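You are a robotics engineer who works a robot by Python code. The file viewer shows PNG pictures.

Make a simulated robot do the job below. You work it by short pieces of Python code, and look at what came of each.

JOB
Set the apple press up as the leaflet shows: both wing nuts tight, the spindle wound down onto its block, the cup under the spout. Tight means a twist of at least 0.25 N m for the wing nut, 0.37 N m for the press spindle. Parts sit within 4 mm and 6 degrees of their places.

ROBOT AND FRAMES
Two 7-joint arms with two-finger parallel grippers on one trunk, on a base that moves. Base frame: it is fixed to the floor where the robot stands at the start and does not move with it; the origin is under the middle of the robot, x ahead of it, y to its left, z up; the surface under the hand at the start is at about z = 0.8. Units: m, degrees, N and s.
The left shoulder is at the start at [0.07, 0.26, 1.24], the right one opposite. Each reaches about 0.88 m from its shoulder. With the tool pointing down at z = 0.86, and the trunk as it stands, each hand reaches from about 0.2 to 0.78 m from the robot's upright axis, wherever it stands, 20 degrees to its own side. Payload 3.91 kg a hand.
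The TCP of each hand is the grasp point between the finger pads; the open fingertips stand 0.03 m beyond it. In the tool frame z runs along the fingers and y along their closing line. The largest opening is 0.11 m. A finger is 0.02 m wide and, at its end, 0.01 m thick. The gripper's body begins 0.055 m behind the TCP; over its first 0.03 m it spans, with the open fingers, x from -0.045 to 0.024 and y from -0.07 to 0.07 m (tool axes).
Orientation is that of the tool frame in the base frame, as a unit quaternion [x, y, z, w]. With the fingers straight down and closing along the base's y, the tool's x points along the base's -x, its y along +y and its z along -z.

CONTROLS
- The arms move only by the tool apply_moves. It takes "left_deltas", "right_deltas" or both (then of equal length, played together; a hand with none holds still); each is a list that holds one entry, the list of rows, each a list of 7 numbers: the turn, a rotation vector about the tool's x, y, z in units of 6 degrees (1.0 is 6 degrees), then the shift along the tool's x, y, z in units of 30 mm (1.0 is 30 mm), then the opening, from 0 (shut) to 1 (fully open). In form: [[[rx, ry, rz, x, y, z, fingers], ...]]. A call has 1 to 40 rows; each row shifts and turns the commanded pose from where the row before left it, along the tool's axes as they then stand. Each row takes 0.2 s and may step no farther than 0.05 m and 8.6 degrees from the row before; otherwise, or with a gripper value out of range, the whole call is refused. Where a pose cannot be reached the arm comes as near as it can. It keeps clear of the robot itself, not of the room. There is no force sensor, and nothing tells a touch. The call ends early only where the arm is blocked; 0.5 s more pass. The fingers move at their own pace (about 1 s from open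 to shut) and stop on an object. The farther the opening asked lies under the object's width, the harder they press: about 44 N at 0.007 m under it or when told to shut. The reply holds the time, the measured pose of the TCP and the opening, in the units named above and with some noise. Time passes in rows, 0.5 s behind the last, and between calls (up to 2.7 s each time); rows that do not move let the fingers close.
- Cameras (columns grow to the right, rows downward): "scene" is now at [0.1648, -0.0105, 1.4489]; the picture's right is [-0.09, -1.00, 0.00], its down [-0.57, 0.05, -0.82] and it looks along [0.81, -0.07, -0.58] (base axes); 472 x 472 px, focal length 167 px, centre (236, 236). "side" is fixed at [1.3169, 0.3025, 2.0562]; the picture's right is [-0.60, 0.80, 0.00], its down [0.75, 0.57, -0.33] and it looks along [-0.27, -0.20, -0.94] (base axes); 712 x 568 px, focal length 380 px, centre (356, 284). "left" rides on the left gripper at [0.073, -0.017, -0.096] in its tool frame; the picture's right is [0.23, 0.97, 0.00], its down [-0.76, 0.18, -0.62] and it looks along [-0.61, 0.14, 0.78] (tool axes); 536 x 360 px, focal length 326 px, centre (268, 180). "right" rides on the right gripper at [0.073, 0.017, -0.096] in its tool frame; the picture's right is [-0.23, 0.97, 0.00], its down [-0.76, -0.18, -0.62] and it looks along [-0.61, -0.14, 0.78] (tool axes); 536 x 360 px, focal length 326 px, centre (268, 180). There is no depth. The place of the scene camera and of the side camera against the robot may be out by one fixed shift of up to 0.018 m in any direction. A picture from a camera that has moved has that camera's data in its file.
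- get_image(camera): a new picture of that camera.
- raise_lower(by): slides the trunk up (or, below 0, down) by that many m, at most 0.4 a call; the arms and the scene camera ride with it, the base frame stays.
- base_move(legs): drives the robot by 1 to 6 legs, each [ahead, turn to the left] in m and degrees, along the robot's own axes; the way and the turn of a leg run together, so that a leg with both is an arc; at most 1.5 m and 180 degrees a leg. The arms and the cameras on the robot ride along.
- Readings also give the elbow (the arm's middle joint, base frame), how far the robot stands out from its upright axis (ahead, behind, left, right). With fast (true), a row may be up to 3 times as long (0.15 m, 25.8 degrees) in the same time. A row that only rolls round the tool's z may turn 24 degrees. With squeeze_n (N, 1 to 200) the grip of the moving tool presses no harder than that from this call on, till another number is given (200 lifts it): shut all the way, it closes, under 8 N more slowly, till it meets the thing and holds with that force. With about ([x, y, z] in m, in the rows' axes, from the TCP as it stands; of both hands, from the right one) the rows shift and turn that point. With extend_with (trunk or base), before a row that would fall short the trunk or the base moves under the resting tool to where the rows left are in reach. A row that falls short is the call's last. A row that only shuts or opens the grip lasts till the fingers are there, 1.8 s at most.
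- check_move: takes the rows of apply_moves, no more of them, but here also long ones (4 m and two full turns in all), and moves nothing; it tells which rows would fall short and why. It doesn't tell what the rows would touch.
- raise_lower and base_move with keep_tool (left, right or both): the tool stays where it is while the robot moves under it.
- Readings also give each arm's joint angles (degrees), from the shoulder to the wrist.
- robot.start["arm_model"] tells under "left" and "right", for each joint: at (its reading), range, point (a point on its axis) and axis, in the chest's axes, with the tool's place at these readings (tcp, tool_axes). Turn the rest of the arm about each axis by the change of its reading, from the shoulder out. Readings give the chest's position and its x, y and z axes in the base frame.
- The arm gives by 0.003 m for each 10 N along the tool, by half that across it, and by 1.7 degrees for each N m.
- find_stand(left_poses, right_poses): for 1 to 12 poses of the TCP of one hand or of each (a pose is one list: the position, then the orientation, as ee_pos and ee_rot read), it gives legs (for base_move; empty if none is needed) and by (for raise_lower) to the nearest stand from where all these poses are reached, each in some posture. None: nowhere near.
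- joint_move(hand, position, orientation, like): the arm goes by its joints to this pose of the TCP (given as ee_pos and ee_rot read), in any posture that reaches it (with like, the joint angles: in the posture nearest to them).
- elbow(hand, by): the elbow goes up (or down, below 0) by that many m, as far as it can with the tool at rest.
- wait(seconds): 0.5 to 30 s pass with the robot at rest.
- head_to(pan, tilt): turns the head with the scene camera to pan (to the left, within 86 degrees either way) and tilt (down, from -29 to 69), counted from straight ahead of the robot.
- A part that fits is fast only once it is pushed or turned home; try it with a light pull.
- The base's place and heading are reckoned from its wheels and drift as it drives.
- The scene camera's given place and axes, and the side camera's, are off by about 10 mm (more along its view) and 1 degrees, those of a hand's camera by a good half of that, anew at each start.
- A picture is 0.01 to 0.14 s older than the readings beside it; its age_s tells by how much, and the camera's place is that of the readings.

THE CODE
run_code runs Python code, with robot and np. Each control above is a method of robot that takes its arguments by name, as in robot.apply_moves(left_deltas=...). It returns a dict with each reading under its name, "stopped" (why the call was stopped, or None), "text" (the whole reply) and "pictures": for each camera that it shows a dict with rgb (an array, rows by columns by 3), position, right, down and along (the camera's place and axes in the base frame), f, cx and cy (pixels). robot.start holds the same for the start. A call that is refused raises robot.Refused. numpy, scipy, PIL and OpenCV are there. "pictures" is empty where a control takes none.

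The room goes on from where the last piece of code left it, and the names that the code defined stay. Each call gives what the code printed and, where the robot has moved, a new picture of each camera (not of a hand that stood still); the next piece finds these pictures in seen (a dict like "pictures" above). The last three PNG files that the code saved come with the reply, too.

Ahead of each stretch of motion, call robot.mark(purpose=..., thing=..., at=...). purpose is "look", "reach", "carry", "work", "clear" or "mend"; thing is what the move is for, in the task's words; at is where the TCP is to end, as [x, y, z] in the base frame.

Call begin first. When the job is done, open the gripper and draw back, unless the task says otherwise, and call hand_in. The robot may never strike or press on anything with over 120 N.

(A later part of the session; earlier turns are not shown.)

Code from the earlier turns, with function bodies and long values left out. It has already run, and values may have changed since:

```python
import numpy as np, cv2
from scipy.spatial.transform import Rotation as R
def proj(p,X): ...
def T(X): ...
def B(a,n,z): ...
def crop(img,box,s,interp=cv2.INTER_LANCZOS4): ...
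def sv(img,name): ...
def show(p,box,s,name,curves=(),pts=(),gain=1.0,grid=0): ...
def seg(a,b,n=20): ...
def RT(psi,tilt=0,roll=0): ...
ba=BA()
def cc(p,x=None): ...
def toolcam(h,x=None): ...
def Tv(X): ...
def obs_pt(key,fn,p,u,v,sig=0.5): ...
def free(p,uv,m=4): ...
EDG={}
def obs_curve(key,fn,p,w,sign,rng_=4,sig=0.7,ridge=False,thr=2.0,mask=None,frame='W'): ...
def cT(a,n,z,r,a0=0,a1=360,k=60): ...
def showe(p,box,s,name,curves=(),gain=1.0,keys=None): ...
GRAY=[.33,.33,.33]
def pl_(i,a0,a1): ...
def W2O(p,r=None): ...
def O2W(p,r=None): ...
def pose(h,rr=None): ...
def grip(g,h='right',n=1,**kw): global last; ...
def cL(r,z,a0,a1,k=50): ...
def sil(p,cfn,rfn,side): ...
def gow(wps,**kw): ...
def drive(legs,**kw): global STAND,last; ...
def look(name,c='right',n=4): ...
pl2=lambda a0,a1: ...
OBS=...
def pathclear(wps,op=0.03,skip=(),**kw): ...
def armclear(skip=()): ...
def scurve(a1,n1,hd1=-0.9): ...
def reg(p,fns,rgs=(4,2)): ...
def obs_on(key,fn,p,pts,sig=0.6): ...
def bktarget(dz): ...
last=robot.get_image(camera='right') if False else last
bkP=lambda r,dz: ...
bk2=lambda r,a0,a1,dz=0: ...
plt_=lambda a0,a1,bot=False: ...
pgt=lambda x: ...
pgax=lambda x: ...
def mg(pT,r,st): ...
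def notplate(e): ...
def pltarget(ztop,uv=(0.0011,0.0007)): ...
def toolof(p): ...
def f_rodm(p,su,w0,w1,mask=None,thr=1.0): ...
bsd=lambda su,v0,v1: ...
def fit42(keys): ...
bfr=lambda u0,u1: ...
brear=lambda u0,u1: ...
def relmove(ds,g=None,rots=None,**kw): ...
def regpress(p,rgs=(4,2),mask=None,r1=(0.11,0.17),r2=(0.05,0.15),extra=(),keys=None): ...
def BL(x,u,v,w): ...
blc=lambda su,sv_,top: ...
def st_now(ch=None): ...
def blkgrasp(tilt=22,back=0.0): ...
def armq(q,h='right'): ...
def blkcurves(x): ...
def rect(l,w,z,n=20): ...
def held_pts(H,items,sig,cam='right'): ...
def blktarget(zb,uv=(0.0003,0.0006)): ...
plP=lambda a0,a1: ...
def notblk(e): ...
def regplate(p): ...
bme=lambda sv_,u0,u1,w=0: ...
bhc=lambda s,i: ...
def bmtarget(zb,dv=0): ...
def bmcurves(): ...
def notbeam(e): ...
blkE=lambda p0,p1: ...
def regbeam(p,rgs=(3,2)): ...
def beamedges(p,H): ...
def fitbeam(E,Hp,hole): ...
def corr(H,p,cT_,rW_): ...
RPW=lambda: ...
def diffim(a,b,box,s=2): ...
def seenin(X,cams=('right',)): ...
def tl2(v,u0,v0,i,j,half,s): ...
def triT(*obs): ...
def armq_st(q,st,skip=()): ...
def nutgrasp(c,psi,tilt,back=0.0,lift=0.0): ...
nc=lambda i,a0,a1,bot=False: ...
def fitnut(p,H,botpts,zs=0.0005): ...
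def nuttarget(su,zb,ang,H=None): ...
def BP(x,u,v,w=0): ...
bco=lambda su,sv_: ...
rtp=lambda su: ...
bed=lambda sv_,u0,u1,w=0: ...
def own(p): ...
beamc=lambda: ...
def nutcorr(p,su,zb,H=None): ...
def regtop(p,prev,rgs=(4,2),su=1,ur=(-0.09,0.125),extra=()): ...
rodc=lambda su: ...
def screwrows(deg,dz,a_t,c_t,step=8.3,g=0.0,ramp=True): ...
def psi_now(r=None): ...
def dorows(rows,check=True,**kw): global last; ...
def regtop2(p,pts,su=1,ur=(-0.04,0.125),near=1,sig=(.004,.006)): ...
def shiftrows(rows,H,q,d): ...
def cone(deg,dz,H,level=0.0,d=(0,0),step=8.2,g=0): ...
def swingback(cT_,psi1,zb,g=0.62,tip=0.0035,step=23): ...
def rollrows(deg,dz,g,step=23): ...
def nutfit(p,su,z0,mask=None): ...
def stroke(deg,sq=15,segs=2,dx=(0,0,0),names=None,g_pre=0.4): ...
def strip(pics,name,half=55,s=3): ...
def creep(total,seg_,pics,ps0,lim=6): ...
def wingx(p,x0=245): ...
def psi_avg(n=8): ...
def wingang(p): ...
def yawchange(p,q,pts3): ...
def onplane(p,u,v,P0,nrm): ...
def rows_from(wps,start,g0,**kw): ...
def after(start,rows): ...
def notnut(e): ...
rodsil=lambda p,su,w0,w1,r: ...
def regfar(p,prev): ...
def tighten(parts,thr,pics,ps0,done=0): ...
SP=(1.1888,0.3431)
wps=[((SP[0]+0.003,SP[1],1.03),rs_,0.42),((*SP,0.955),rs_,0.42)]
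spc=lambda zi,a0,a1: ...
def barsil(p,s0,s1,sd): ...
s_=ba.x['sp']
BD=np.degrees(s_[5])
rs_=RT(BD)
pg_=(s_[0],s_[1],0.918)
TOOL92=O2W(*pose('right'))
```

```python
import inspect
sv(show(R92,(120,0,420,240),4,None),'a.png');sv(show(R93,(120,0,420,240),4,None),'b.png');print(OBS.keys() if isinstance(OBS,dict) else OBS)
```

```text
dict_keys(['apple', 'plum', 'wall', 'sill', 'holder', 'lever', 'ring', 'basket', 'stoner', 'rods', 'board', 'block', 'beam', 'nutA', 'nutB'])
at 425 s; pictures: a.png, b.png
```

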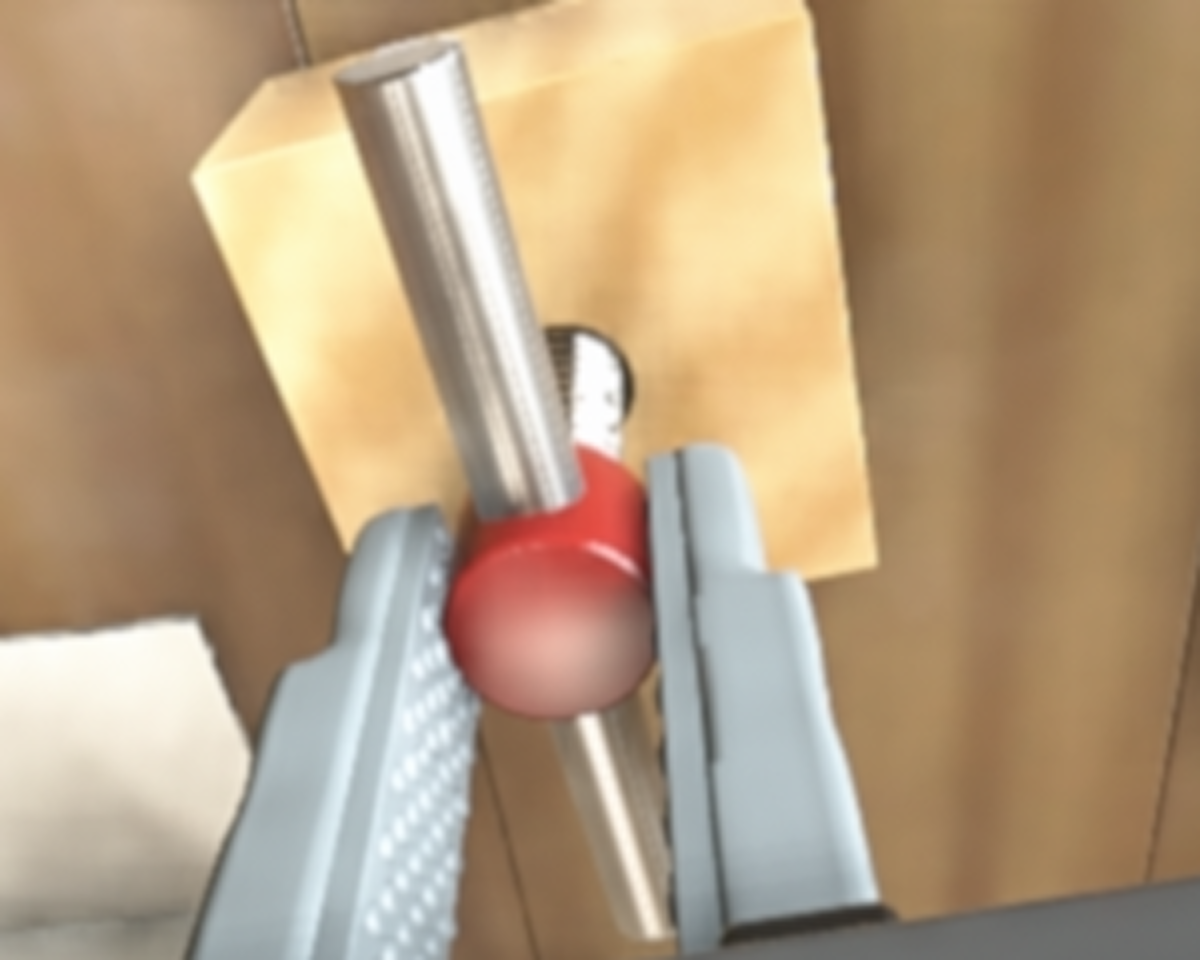

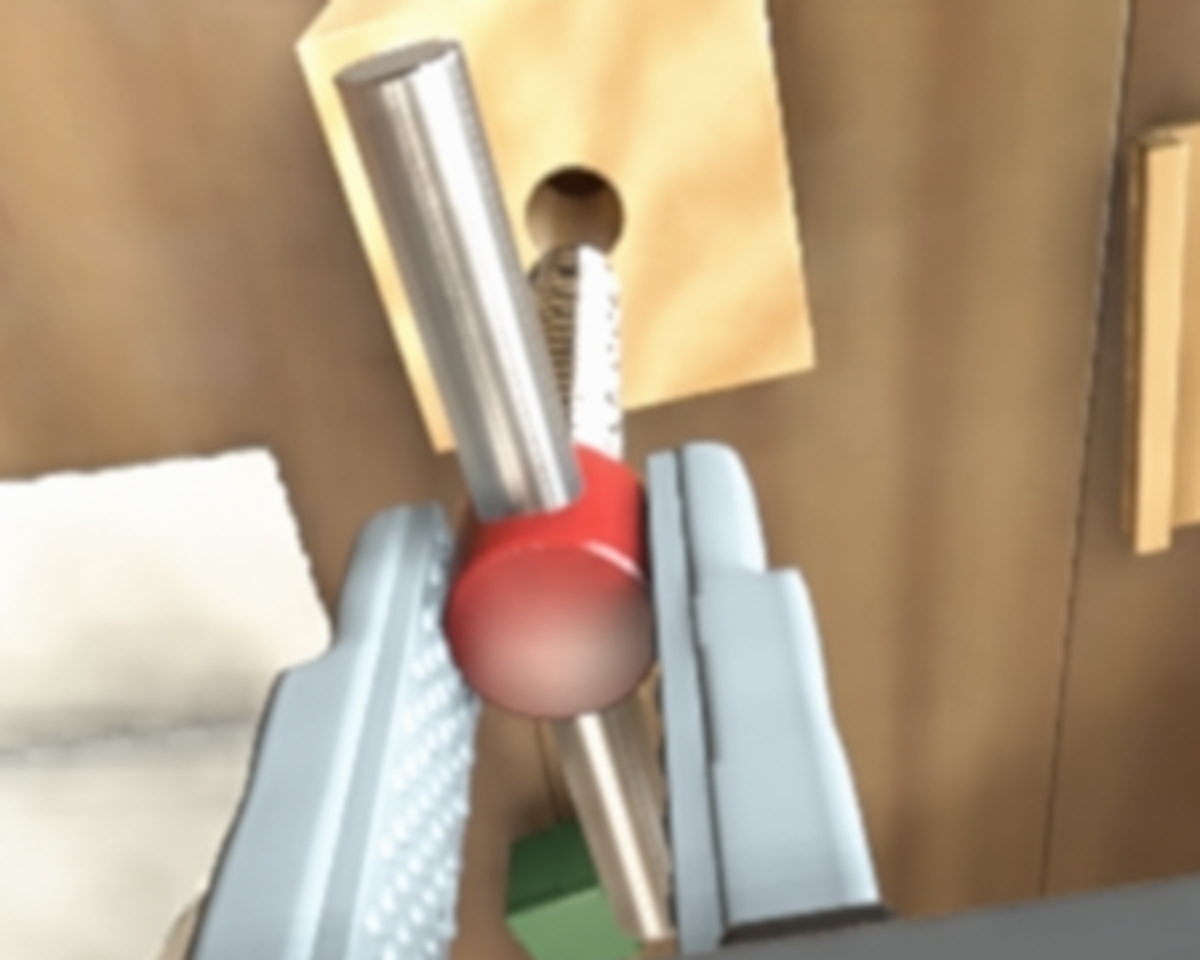

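```python
Ssp=look('Ssp','scene',n=8);Dsp=look('Dsp','side',n=8)
p,r=O2W(*pose('right'))
for v,nm in((Ssp,'a.png'),(Dsp,'b.png')):
    c_=cc(v);uv=proj(c_,(p+r.apply([0,0,0.06]))[None])[0];print(uv,np.linalg.norm(c_['position']-p))
    box=tuple(int(k) for k in(uv[0]-40,uv[1]-40,uv[0]+40,uv[1]+40))
    sv(show(c_,box,11,None,[np.array([p+r.apply([0,0,z]) for z in(0.0113,0.0333,0.10,0.11,0.12)])]),nm)
sv(show(R93,(235,50,295,125),14,None),'c.png')
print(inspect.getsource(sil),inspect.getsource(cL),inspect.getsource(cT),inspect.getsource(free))
print(last['text'])
```

```text
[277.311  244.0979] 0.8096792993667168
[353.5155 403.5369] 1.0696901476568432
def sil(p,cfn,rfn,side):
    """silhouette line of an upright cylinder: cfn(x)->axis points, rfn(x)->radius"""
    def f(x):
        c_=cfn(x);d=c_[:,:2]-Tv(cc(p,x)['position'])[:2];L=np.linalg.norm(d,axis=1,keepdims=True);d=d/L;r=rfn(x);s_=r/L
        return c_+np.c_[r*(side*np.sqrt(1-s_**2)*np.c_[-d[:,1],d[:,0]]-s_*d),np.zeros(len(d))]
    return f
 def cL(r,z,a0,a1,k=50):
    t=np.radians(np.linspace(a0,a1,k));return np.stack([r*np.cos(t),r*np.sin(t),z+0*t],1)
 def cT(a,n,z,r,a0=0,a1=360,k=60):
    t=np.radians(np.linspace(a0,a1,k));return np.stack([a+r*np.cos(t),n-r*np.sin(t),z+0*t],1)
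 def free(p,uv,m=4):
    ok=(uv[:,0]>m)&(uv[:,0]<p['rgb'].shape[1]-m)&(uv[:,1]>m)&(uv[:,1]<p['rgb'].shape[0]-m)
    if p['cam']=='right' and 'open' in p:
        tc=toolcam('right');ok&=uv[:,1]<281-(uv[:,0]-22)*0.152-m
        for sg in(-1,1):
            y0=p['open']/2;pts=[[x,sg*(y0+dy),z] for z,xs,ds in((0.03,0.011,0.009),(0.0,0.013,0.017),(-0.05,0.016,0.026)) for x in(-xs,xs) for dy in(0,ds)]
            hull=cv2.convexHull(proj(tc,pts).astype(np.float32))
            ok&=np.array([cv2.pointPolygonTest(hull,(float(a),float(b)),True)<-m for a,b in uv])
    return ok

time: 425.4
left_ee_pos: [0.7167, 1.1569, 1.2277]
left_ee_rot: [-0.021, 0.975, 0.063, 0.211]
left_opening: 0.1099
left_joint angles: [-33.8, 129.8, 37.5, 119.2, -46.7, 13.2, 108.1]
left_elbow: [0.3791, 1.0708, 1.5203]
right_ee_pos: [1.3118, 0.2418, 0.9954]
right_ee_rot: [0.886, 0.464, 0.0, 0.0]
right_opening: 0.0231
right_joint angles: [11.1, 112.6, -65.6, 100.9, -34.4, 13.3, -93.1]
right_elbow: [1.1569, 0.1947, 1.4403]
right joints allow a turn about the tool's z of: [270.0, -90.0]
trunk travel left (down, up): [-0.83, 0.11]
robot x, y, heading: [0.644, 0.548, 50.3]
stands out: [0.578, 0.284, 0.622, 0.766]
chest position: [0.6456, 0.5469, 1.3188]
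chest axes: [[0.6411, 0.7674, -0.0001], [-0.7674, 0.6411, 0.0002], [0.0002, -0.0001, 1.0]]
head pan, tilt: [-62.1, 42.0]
at 425 s; pictures: a.png, b.png, c.png
```

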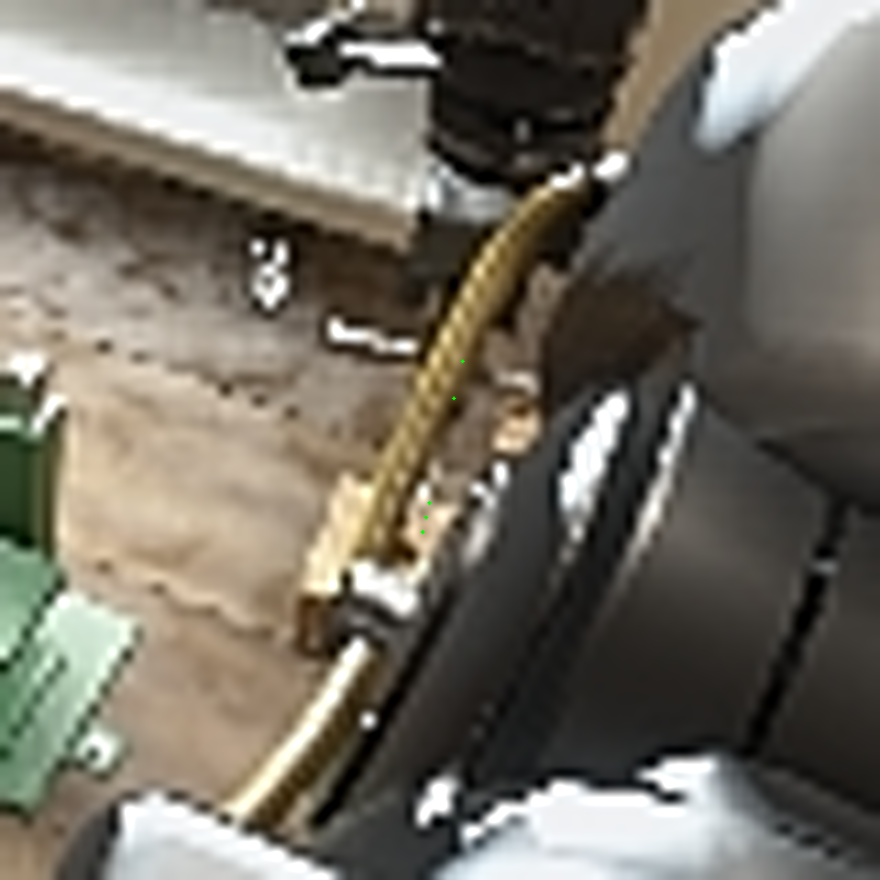

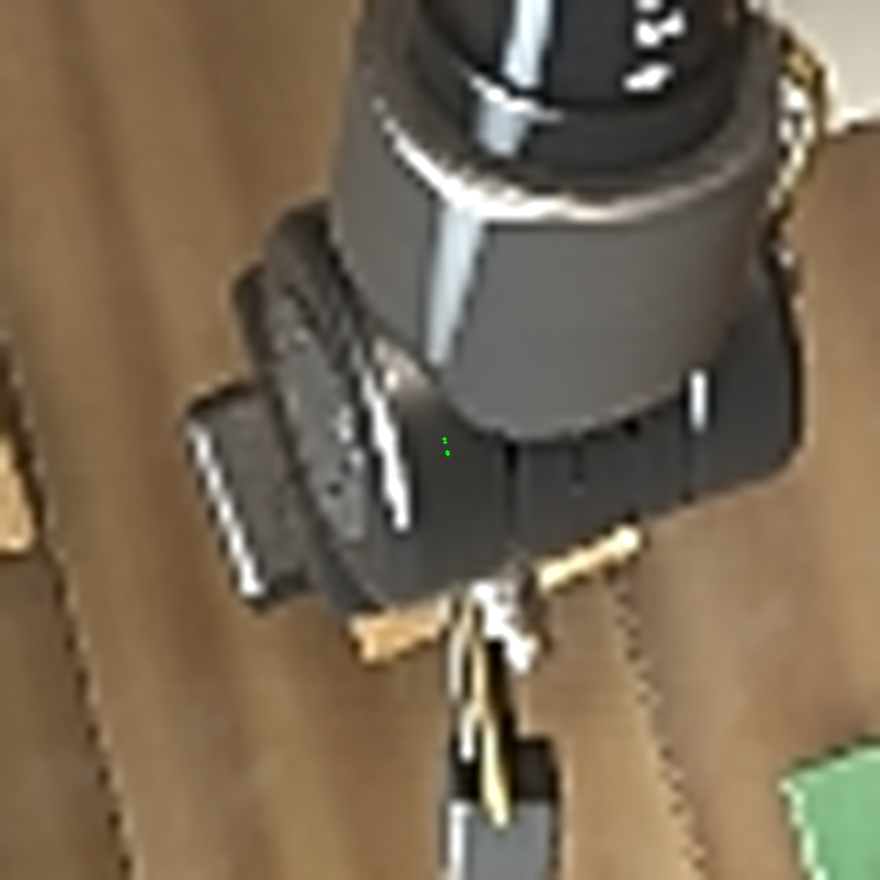

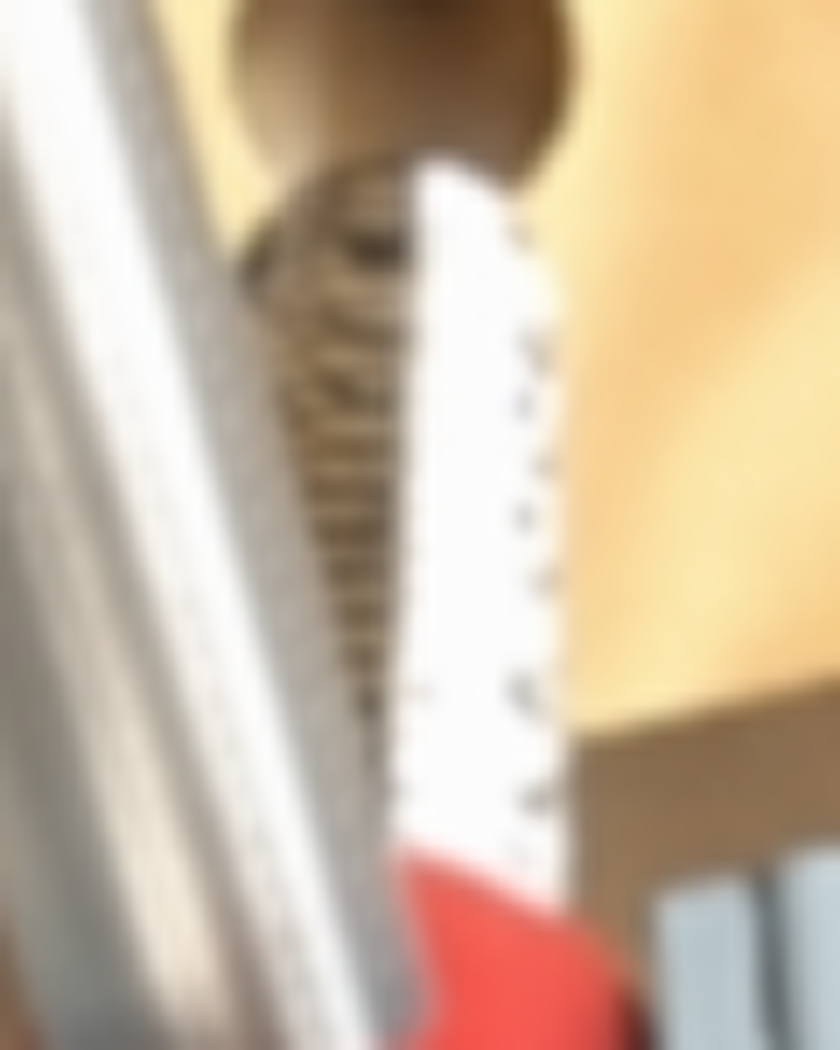

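```python
TC=toolcam('right')
ba.add('sh',[0,0,0.0113,0,0,0,0.0115,0.0075,0.0555,0.0055,0.011,0.10,0.022],[.002,.001,.001,.03,.02,.1,.0004,.0007,.001,.0006,.001,.02,.001])
def SH(x,P): s=x['sh'];return s[:3]+R.from_rotvec(s[3:6]).apply(P)
def silc(x,p0,p1,r,side,k=25):
    P=SH(x,seg(np.array(p0,float),np.array(p1,float),k));ax=P[-1]-P[0];ax/=np.linalg.norm(ax);d=P-TC['position'];d-=np.outer(d@ax,ax);L=np.linalg.norm(d,axis=1,keepdims=True);d/=L;s_=r/L
    return P+r*(side*np.sqrt(1-s_**2)*np.cross(ax,d)-s_*d)
def endc(x,sg,a0,a1):
    s=x['sh'];t=np.radians(np.linspace(a0,a1,25));return SH(x,np.c_[np.full(25,sg*s[8]),s[9]*np.cos(t),s[10]+s[9]*np.sin(t)])
SC={'top':lambda x:SH(x,cL(x['sh'][6],0,0,355,60)),
 'hb':lambda x:SH(x,cL(x['sh'][6],x['sh'][12],25,70,15)),
 'bL':lambda x:silc(x,[0.016,0,x['sh'][10]],[0.053,0,x['sh'][10]],x['sh'][9],1),
 'bR':lambda x:silc(x,[0.016,0,x['sh'][10]],[0.053,0,x['sh'][10]],x['sh'][9],-1),
 'bL2':lambda x:silc(x,[-0.05,0,x['sh'][10]],[-0.025,0,x['sh'][10]],x['sh'][9],1),
 'e1':lambda x:endc(x,1,0,355),
 'e2':lambda x:endc(x,-1,-150,-30),
 'sR':lambda x:silc(x,[0,0,0.035],[0,0,x['sh'][11]-0.005],x['sh'][7],1),
 'sL':lambda x:silc(x,[0,0,0.035],[0,0,x['sh'][11]-0.005],x['sh'][7],-1),
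 'tip':lambda x:SH(x,cL(x['sh'][7],x['sh'][11],-70,90,25))}
sv(show(dict(TC,rgb=R93['rgb']),(190,0,310,245),5,None,[f(ba.x) for f in SC.values()]),'a.png')
```

```text
at 425 s; pictures: a.png
```

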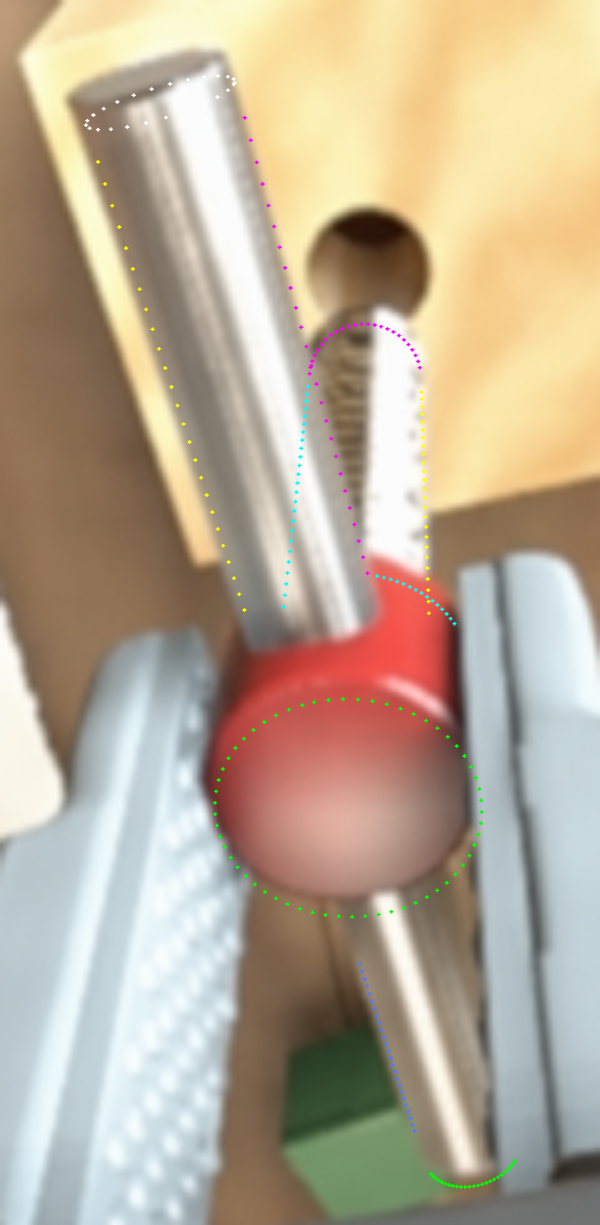

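```python
ba.x['sh'][0]+=0.0015;ba.x['sh'][1]-=0.0006
R93o=R93.pop('open',None)
for rg in (3,2):
    obs_curve('top',SC['top'],R93,[1,-1,0],0,rg,frame='tool',thr=1)
    obs_curve('hb',SC['hb'],R93,[0,1,0],0,rg,frame='tool')
    for k in('bL','bR','bL2','e2'): obs_curve(k,SC[k],R93,[1,1,0],0,rg,frame='tool')
    obs_curve('e1',lambda x:endc(x,1,0,180),R93,[1,0,0],0,rg,frame='tool')
    obs_curve('sR',SC['sL'],R93,[0,0,1],0,rg,frame='tool',mask=lambda e:e[:,1]<112) if 0 else None
    side=1 if proj(TC,SC['sR'](ba.x))[0,0]>proj(TC,SC['sL'](ba.x))[0,0] else -1
    obs_curve('sR',SC['sR' if side>0 else 'sL'],R93,[0,0,1],0,rg,frame='tool',mask=lambda e:e[:,1]<112)
    obs_curve('tip',SC['tip'],R93,[1,0,1],0,rg,frame='tool')
    ks=[k+'@R93' for k in('top','hb','bL','bR','bL2','e2','e1','sR','tip') if k+'@R93' in ba.obs]
    ba.solve(['sh'],ks,verbose=rg==2)
ba.p('sh')
box=(190,0,310,245);im=show(dict(TC,rgb=R93['rgb']),box,5,None,[f(ba.x) for f in SC.values()])
for k in ks:
    for u in (EDG[k][1]-box[:2])*5: cv2.circle(im,(int(u[0]*8),int(u[1]*8)),10,(0,0,255),-1,cv2.LINE_AA,3)
sv(im,'a.png');print('tip',SH(ba.x,[0,0,ba.x['sh'][11]]))
# holder hole in the tool frame at the grasp
print('hole in tool', TOOL92[1].inv().apply(B(1.1886,0.344,0.8486)-TOOL92[0]))
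```

```text
rms {'top@R93': 0.4, 'hb@R93': 0.4, 'bL@R93': 0.3, 'bR@R93': 0.5, 'bL2@R93': 0.3, 'e2@R93': 0.9, 'e1@R93': 0.4, 'sR@R93': 0.8, 'tip@R93': 0.7}
sh [ 0.002  -0.0003  0.0115 -0.0063 -0.0036 -0.0042  0.0115  0.0077  0.0552  0.0059  0.0113  0.1003  0.0224] +- [0.0006 0.0002 0.0008 0.0032 0.0092 0.0027 0.0001 0.0002 0.0004 0.0001 0.0005 0.0026 0.0005]
tip [0.0016 0.0003 0.1118]
hole in tool [0.001  0.0001 0.0702]
at 425 s; pictures: a.png
```

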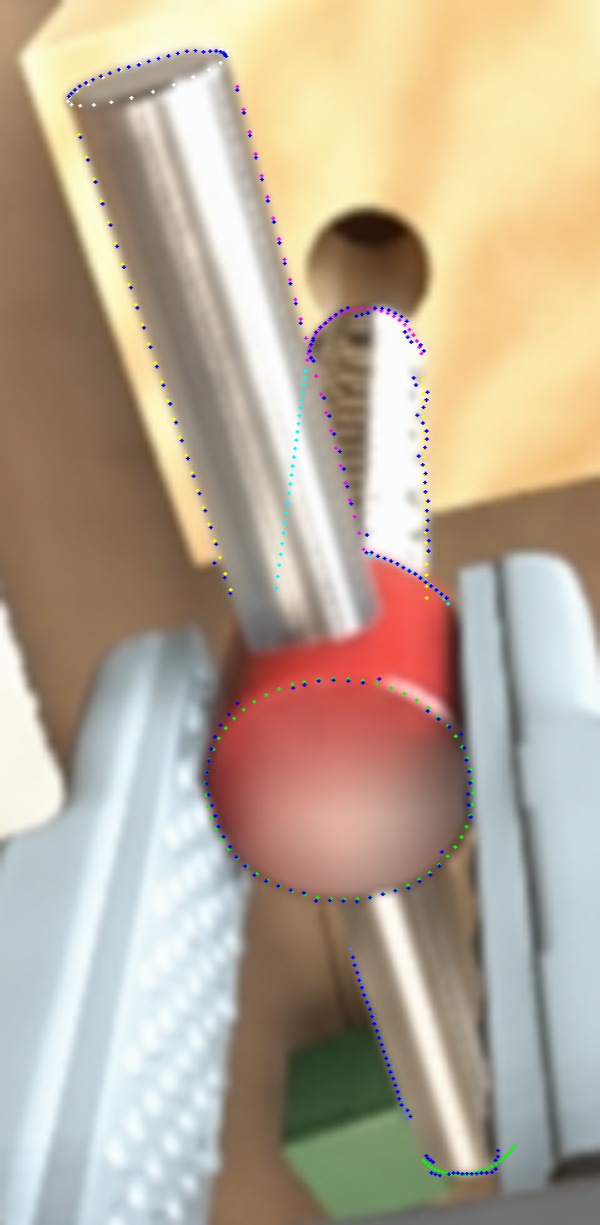

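```python
R93['open']=R93o
for k in ks: ba.obs.pop(k,None)
SHV=ba.x['sh'].copy();TIP=SH(ba.x,[0,0,SHV[11]]);HUB=SHV[:3].copy()
print('rod top',rtp(1)(ba.x),'OBS',{k:OBS[k] for k in('nutA','nutB','beam','rods','apple','plum')})
print(st_now())
for st in[(0.05,-0.43,-0.9,1.32),(0.0,-0.43,-0.9,1.32),(0.10,-0.43,-0.9,1.32),(0.05,-0.40,-0.9,1.32),(0.05,-0.43,-0.9,1.40)]:
    print(st,[[mg((0.248,0.2487,z),RT(ps),st) for ps in(260,180,90,0,-70)] for z in(1.24,1.13)])
print(scurve(0.05,-0.43))
```

```text
84, 0.915 ],
       [0.142 , 0.2408, 0.915 ],
       [0.1331, 0.2437, 0.915 ],
       [0.1331, 0.2531, 0.915 ],
       [0.142 , 0.2561, 0.915 ],
       [0.1476, 0.2484, 0.915 ],
       [0.1476, 0.2484, 0.927 ],
       [0.142 , 0.2408, 0.927 ],
       [0.1331, 0.2437, 0.927 ],
       [0.1331, 0.2531, 0.927 ],
       [0.142 , 0.2561, 0.927 ],
       [0.1476, 0.2484, 0.927 ],
       [0.1476, 0.2484, 0.939 ],
       [0.142 , 0.2408, 0.939 ],
       [0.1331, 0.2437, 0.939 ],
       [0.1331, 0.2531, 0.939 ],
       [0.142 , 0.2561, 0.939 ],
       [0.1476, 0.2484, 0.939 ],
       [0.1476, 0.2484, 0.951 ],
       [0.142 , 0.2408, 0.951 ],
       [0.1331, 0.2437, 0.951 ],
       [0.1331, 0.2531, 0.951 ],
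       [0.142 , 0.2561, 0.951 ],
       [0.1476, 0.2484, 0.951 ],
       [0.1476, 0.2484, 0.963 ],
       [0.142 , 0.2408, 0.963 ],
       [0.1331, 0.2437, 0.963 ],
       [0.1331, 0.2531, 0.963 ],
       [0.142 , 0.2561, 0.963 ],
       [0.1476, 0.2484, 0.963 ],
       [0.1476, 0.2484, 0.975 ],
       [0.142 , 0.2408, 0.975 ],
       [0.1331, 0.2437, 0.975 ],
       [0.1331, 0.2531, 0.975 ],
       [0.142 , 0.2561, 0.975 ],
       [0.1476, 0.2484, 0.975 ],
       [0.1476, 0.2484, 0.987 ],
       [0.142 , 0.2408, 0.987 ],
       [0.1331, 0.2437, 0.987 ],
       [0.1331, 0.2531, 0.987 ],
       [0.142 , 0.2561, 0.987 ],
       [0.1476, 0.2484, 0.987 ],
       [0.1476, 0.2484, 0.999 ],
       [0.142 , 0.2408, 0.999 ],
       [0.1331, 0.2437, 0.999 ],
       [0.1331, 0.2531, 0.999 ],
       [0.142 , 0.2561, 0.999 ],
       [0.1476, 0.2484, 0.999 ],
       [0.1476, 0.2484, 1.011 ],
       [0.142 , 0.2408, 1.011 ],
       [0.1331, 0.2437, 1.011 ],
       [0.1331, 0.2531, 1.011 ],
       [0.142 , 0.2561, 1.011 ],
       [0.1476, 0.2484, 1.011 ],
       [0.1476, 0.2484, 1.023 ],
       [0.142 , 0.2408, 1.023 ],
       [0.1331, 0.2437, 1.023 ],
       [0.1331, 0.2531, 1.023 ],
       [0.142 , 0.2561, 1.023 ],
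       [0.1476, 0.2484, 1.023 ],
       [0.1476, 0.2484, 1.035 ],
       [0.142 , 0.2408, 1.035 ],
       [0.1331, 0.2437, 1.035 ],
       [0.1331, 0.2531, 1.035 ],
       [0.142 , 0.2561, 1.035 ],
       [0.1476, 0.2484, 1.035 ],
       [0.1476, 0.2484, 1.047 ],
       [0.142 , 0.2408, 1.047 ],
       [0.1331, 0.2437, 1.047 ],
       [0.1331, 0.2531, 1.047 ],
       [0.142 , 0.2561, 1.047 ],
       [0.1476, 0.2484, 1.047 ],
       [0.1476, 0.2484, 1.059 ],
       [0.142 , 0.2408, 1.059 ],
       [0.1331, 0.2437, 1.059 ],
       [0.1331, 0.2531, 1.059 ],
       [0.142 , 0.2561, 1.059 ],
       [0.1476, 0.2484, 1.059 ],
       [0.1476, 0.2484, 1.071 ],
       [0.142 , 0.2408, 1.071 ],
       [0.1331, 0.2437, 1.071 ],
       [0.1331, 0.2531, 1.071 ],
       [0.142 , 0.2561, 1.071 ],
       [0.1476, 0.2484, 1.071 ],
       [0.1476, 0.2484, 1.083 ],
       [0.142 , 0.2408, 1.083 ],
       [0.1331, 0.2437, 1.083 ],
       [0.1331, 0.2531, 1.083 ],
       [0.142 , 0.2561, 1.083 ],
       [0.1476, 0.2484, 1.083 ],
       [0.3642, 0.249 , 0.867 ],
       [0.3586, 0.2413, 0.867 ],
       [0.3497, 0.2443, 0.867 ],
       [0.3497, 0.2537, 0.867 ],
       [0.3586, 0.2566, 0.867 ],
       [0.3642, 0.249 , 0.867 ],
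       [0.3642, 0.249 , 0.879 ],
       [0.3586, 0.2413, 0.879 ],
       [0.3497, 0.2443, 0.879 ],
       [0.3497, 0.2537, 0.879 ],
       [0.3586, 0.2566, 0.879 ],
       [0.3642, 0.249 , 0.879 ],
       [0.3642, 0.249 , 0.891 ],
       [0.3586, 0.2413, 0.891 ],
       [0.3497, 0.2443, 0.891 ],
       [0.3497, 0.2537, 0.891 ],
       [0.3586, 0.2566, 0.891 ],
       [0.3642, 0.249 , 0.891 ],
       [0.3642, 0.249 , 0.903 ],
       [0.3586, 0.2413, 0.903 ],
       [0.3497, 0.2443, 0.903 ],
       [0.3497, 0.2537, 0.903 ],
       [0.3586, 0.2566, 0.903 ],
       [0.3642, 0.249 , 0.903 ],
       [0.3642, 0.249 , 0.915 ],
       [0.3586, 0.2413, 0.915 ],
       [0.3497, 0.2443, 0.915 ],
       [0.3497, 0.2537, 0.915 ],
       [0.3586, 0.2566, 0.915 ],
       [0.3642, 0.249 , 0.915 ],
       [0.3642, 0.249 , 0.927 ],
       [0.3586, 0.2413, 0.927 ],
       [0.3497, 0.2443, 0.927 ],
       [0.3497, 0.2537, 0.927 ],
       [0.3586, 0.2566, 0.927 ],
       [0.3642, 0.249 , 0.927 ],
       [0.3642, 0.249 , 0.939 ],
       [0.3586, 0.2413, 0.939 ],
       [0.3497, 0.2443, 0.939 ],
       [0.3497, 0.2537, 0.939 ],
       [0.3586, 0.2566, 0.939 ],
       [0.3642, 0.249 , 0.939 ],
       [0.3642, 0.249 , 0.951 ],
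       [0.3586, 0.2413, 0.951 ],
       [0.3497, 0.2443, 0.951 ],
       [0.3497, 0.2537, 0.951 ],
       [0.3586, 0.2566, 0.951 ],
       [0.3642, 0.249 , 0.951 ],
       [0.3642, 0.249 , 0.963 ],
       [0.3586, 0.2413, 0.963 ],
       [0.3497, 0.2443, 0.963 ],
       [0.3497, 0.2537, 0.963 ],
       [0.3586, 0.2566, 0.963 ],
       [0.3642, 0.249 , 0.963 ],
       [0.3642, 0.249 , 0.975 ],
       [0.3586, 0.2413, 0.975 ],
       [0.3497, 0.2443, 0.975 ],
       [0.3497, 0.2537, 0.975 ],
       [0.3586, 0.2566, 0.975 ],
       [0.3642, 0.249 , 0.975 ],
       [0.3642, 0.249 , 0.987 ],
       [0.3586, 0.2413, 0.987 ],
       [0.3497, 0.2443, 0.987 ],
       [0.3497, 0.2537, 0.987 ],
       [0.3586, 0.2566, 0.987 ],
       [0.3642, 0.249 , 0.987 ],
       [0.3642, 0.249 , 0.999 ],
       [0.3586, 0.2413, 0.999 ],
       [0.3497, 0.2443, 0.999 ],
       [0.3497, 0.2537, 0.999 ],
       [0.3586, 0.2566, 0.999 ],
       [0.3642, 0.249 , 0.999 ],
       [0.3642, 0.249 , 1.011 ],
       [0.3586, 0.2413, 1.011 ],
       [0.3497, 0.2443, 1.011 ],
       [0.3497, 0.2537, 1.011 ],
       [0.3586, 0.2566, 1.011 ],
       [0.3642, 0.249 , 1.011 ],
       [0.3642, 0.249 , 1.023 ],
       [0.3586, 0.2413, 1.023 ],
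       [0.3497, 0.2443, 1.023 ],
       [0.3497, 0.2537, 1.023 ],
       [0.3586, 0.2566, 1.023 ],
       [0.3642, 0.249 , 1.023 ],
       [0.3642, 0.249 , 1.035 ],
       [0.3586, 0.2413, 1.035 ],
       [0.3497, 0.2443, 1.035 ],
       [0.3497, 0.2537, 1.035 ],
       [0.3586, 0.2566, 1.035 ],
       [0.3642, 0.249 , 1.035 ],
       [0.3642, 0.249 , 1.047 ],
       [0.3586, 0.2413, 1.047 ],
       [0.3497, 0.2443, 1.047 ],
       [0.3497, 0.2537, 1.047 ],
       [0.3586, 0.2566, 1.047 ],
       [0.3642, 0.249 , 1.047 ],
       [0.3642, 0.249 , 1.059 ],
       [0.3586, 0.2413, 1.059 ],
       [0.3497, 0.2443, 1.059 ],
       [0.3497, 0.2537, 1.059 ],
       [0.3586, 0.2566, 1.059 ],
       [0.3642, 0.249 , 1.059 ],
       [0.3642, 0.249 , 1.071 ],
       [0.3586, 0.2413, 1.071 ],
       [0.3497, 0.2443, 1.071 ],
       [0.3497, 0.2537, 1.071 ],
       [0.3586, 0.2566, 1.071 ],
       [0.3642, 0.249 , 1.071 ],
       [0.3642, 0.249 , 1.083 ],
       [0.3586, 0.2413, 1.083 ],
       [0.3497, 0.2443, 1.083 ],
       [0.3497, 0.2537, 1.083 ],
       [0.3586, 0.2566, 1.083 ],
       [0.3642, 0.249 , 1.083 ]]), 'apple': array([[0.714 , 0.055 , 0.8   ],
       [0.714 , 0.0608, 0.8103],
       [0.714 , 0.0667, 0.8205],
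       ...,
       [1.1384, 0.21  , 1.0581],
       [1.1385, 0.2125, 1.0625],
       [1.1386, 0.2151, 1.067 ]], shape=(1179, 3)), 'plum': array([[0.49  , 0.298 , 0.8   ],
       [0.49  , 0.3038, 0.81  ],
       [0.49  , 0.3096, 0.82  ],
       ...,
       [0.9174, 0.4536, 1.0581],
       [0.9175, 0.4562, 1.0625],
       [0.9176, 0.4587, 1.067 ]], shape=(1096, 3))}
(np.float64(1.013948664194247), np.float64(-0.37082004350877124), np.float64(-1.4371194403843435), 1.3188)
(0.05, -0.43, -0.9, 1.32) [[(3, -163), (8, -94), (8, -4), (5, 94), (8, 162)], [(-1, None), (22, -86), (22, 3), (24, 92), (12, 159)]]
(0.0, -0.43, -0.9, 1.32) [[(5, -166), (12, -90), (15, 0), (14, 92), (12, 159)], [(8, -148), (22, -80), (25, 7), (20, 100), (8, 164)]]
(0.1, -0.43, -0.9, 1.32) [[(-1, None), (11, -97), (11, -6), (12, 82), (7, 151)], [(8, -164), (13, -86), (21, -2), (19, 88), (15, 156)]]
(0.05, -0.4, -0.9, 1.32) [[(-1, None), (13, -85), (12, 3), (10, 92), (7, 165)], [(8, -154), (18, -79), (22, 8), (23, 97), (6, 165)]]
(0.05, -0.43, -0.9, 1.4) [[(3, -168), (18, -86), (20, 2), (21, 92), (6, 158)], [(12, -148), (29, -87), (31, 3), (31, 93), (12, 160)]]
[[-0.483, -4.42], [-0.483, 4.96]]
at 425 s; pictures: none, as the robot has not moved
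```

```python
robot.mark(purpose='carry',thing='press spindle',at=[float(v) for v in W2O(B(0.248,0.2487,1.15),RT(255))[0]])
s=st_now();hd=np.radians(s[2]+0.9)
dx,dy=0.228,0.679
pt=(s[0]+dx*np.cos(hd)+dy*np.sin(hd),s[1]+dy*np.cos(hd)-dx*np.sin(hd),1.24);print(pt)
wp=[((1.1885,0.343,1.04),RT(195),0),(pt,RT(255+s[2]+0.9),0)]
print(pathclear(wp,skip=('holder',)))
gow(wp,v=0.2,w=60)
armclear()
```

```text
(np.float64(1.235573451689617), np.float64(0.31028747632024384), 1.24)
[(0.077, 'apple'), (0.15, 'stoner'), (0.178, 'table'), (0.217, 'wall')]
Traceback (most recent call last):
  File "code200", line 7, in <module>
    gow(wp,v=0.2,w=60)
    ~~~^^^^^^^^^^^^^^^
  File "code33", line 22, in gow
    return go([(*W2O(B(*w[0]),w[1]),*w[2:]) for w in wps],**kw)
  File "code16", line 15, in go
    return run(**{h:pl},**akw)
  File "code8", line 54, in run
    last=robot.apply_moves(**{h+'_deltas':[d[h][i:i+40]] for h in d},**kw)
Refused: row 1 steps farther than a row can; nothing moved
at 425 s; pictures: scene, side
```

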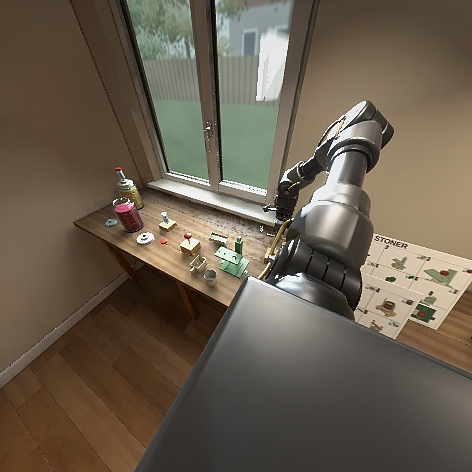

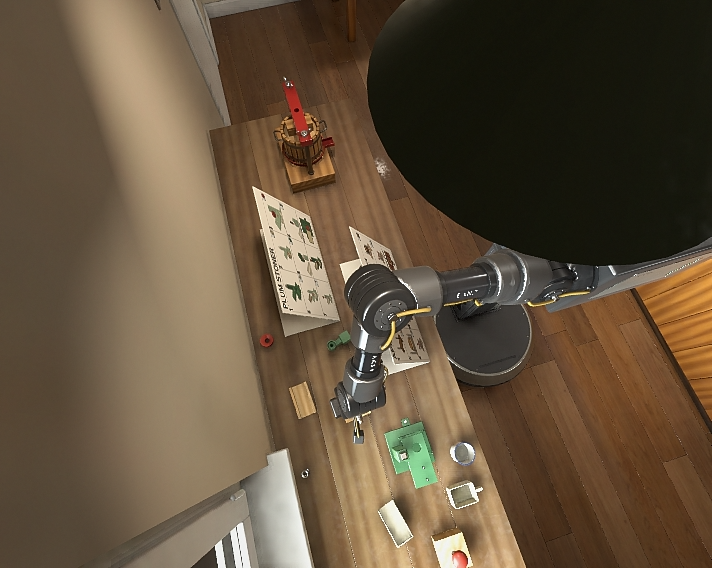

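```python
gow(wp,v=0.2,w=40)
armclear();print(last['chest position'],last['right_joint angles'])
```

```text
Traceback (most recent call last):
  File "code201", line 1, in <module>
    gow(wp,v=0.2,w=40)
    ~~~^^^^^^^^^^^^^^^
  File "code33", line 22, in gow
    return go([(*W2O(B(*w[0]),w[1]),*w[2:]) for w in wps],**kw)
  File "code16", line 15, in go
    return run(**{h:pl},**akw)
  File "code8", line 54, in run
    last=robot.apply_moves(**{h+'_deltas':[d[h][i:i+40]] for h in d},**kw)
Refused: row 1 steps farther than a row can; nothing moved
at 425 s; pictures: scene, side
```

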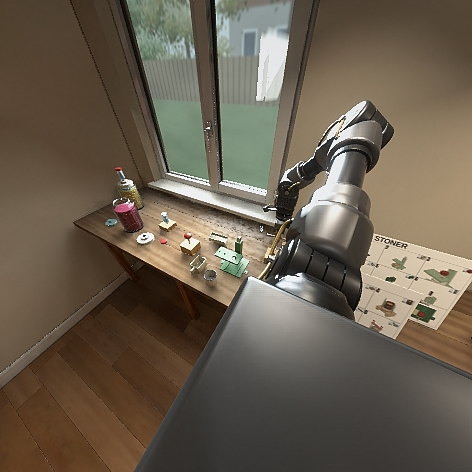

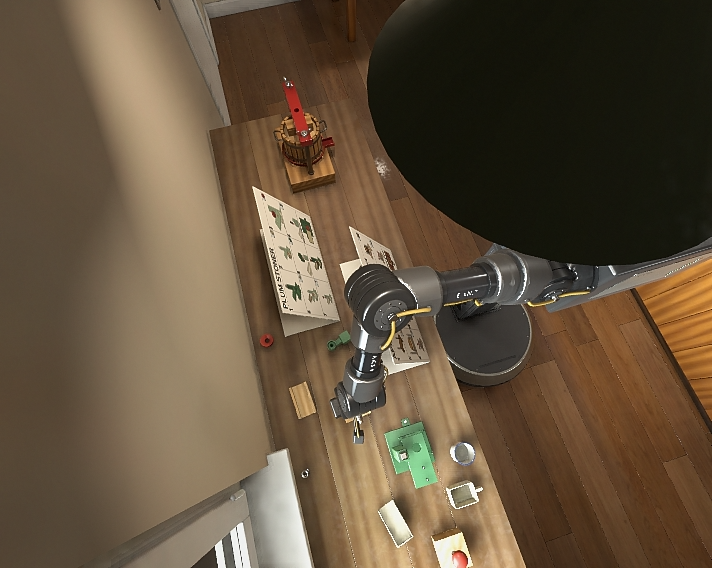

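```python
gow(wp,v=0.04,w=8)
armclear();print(last['chest position'],last['right_joint angles'])
```

```text
right 11 rows; err mm [-0.3 -0.7 -0.7] deg [0.14 0.2  0.3 ]
t 428.1 stopped None base [0.644, 0.548, 50.3] chest 1.3188
  left T [ 1.5568 -0.6448  1.2278] [-0.021, 0.975, 0.063, 0.211] open 0.1099 q [-33.8, 129.8, 37.5, 119.2, -46.7, 13.2, 108.1]
  right T [1.2216 0.3447 1.24  ] [0.45, 0.893, 0.0, -0.001] open 0.0231 q [4.5, 142.9, -48.4, 106.1, -37.2, 41.1, -156.2]
elbow [1.0675 0.1402 1.6071] wrist [1.2353 0.312  1.4289] arm [(0.269, 'wall'), (0.342, 'apple')] hand [(0.186, 'apple'), (0.253, 'stoner'), (0.254, 'wall')]
[0.6458, 0.5466, 1.3188] [4.5, 142.9, -48.4, 106.1, -37.2, 41.1, -156.2]
at 428 s; pictures: scene, right, side
```

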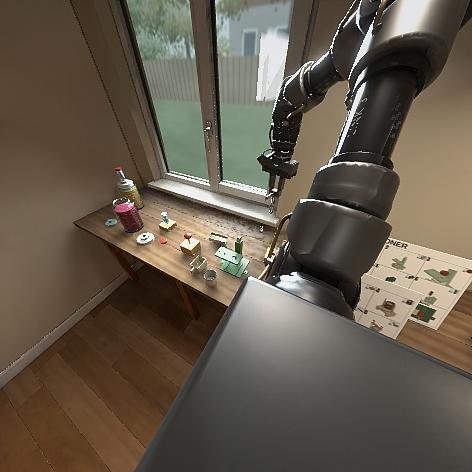

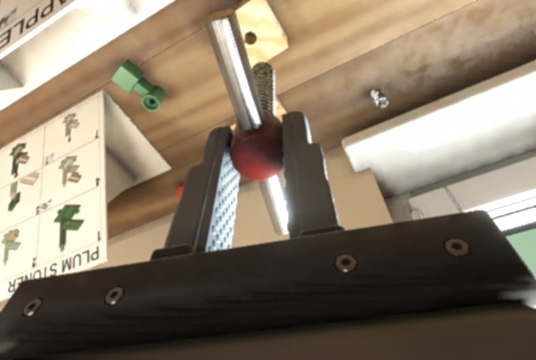

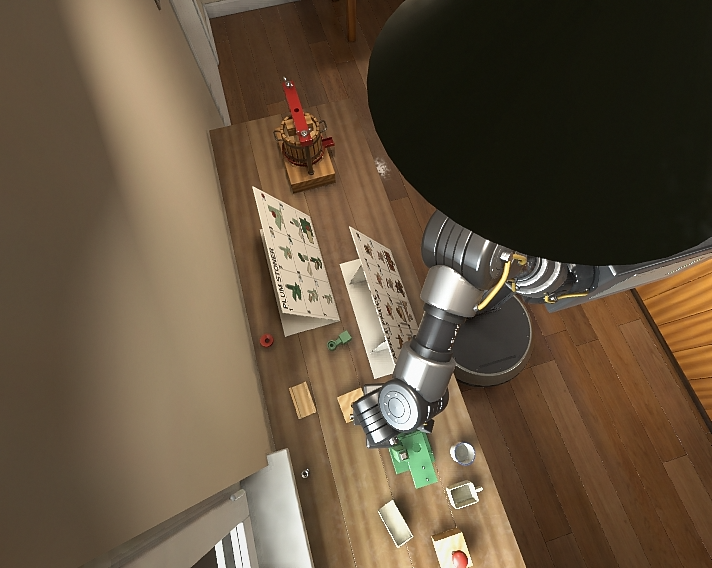

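```python
look('R94');Ssp2=look('Ssp2','scene',n=8)
p,r=O2W(*pose('right'));c_=cc(Ssp2);uv=proj(c_,(p+r.apply([0,0,0.06]))[None])[0];print(uv,np.linalg.norm(c_['position']-p))
box=tuple(int(k) for k in(uv[0]-30,uv[1]-30,uv[0]+30,uv[1]+30))
sv(show(c_,box,15,None,[np.array([p+r.apply(X) for X in(HUB,HUB+[0,0,0.022],TIP)])],gain=1.3),'a.png')
sv(show(dict(TC,rgb=R94['rgb']),(220,40,310,140),10,None,[SC[k](ba.x) for k in('tip','sR','sL','hb')],gain=1.2),'b.png')
```

```text
[273.4655 201.2639] 0.6555255399806277
at 428 s; pictures: a.png, b.png
```

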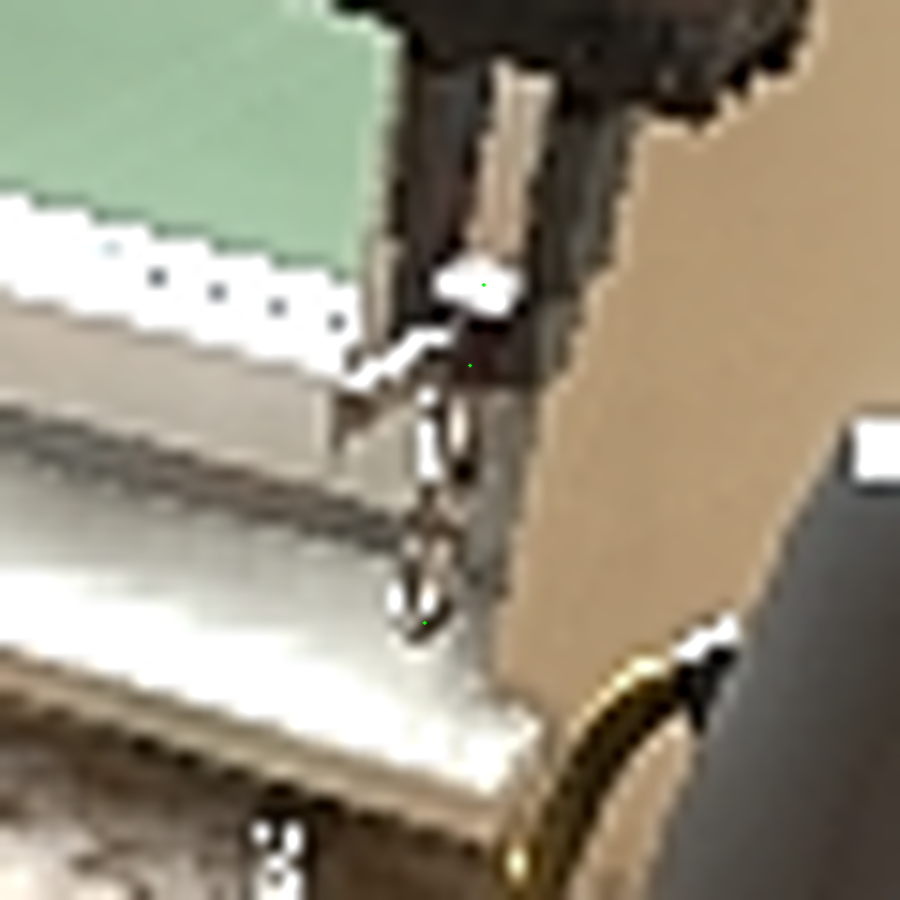

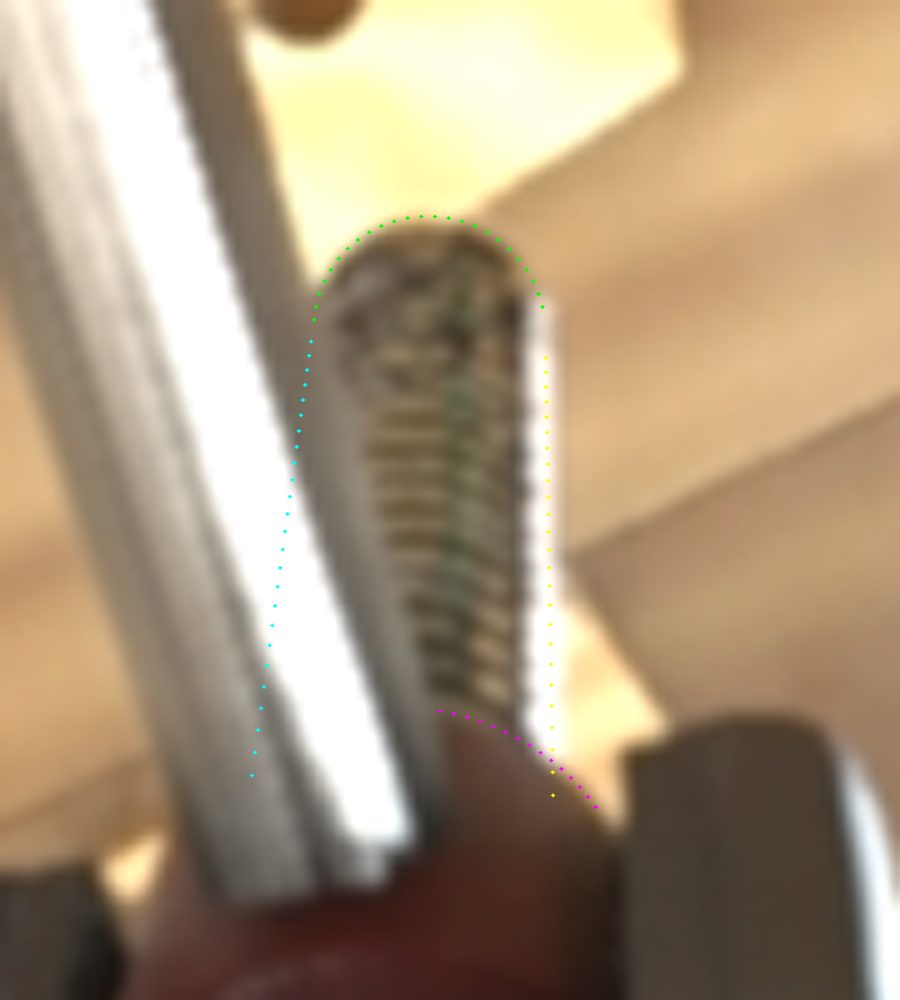

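```python
legs=scurve(0.02,-0.43);print(legs)
drive(legs)
look('R95');print(T(O2W(*pose('right'))[0]),psi_now())
hole=lambda x:BP(x,*cL(0.0087,0,0,355,40).T)
im=showe(R95,(0,0,536,260),2.5,'a.png',[beamc(),hole(ba.x)],gain=1.2)
```

```text
[[-0.498, -4.21], [-0.498, 4.75]]
stand 14 at [ 0.0047 -0.4288] heading -1.1 stopped None t 434.1
[0.2341 0.2487 1.2398] 254.8936443212741
at 434 s; pictures: scene, right, left, side, a.png
```

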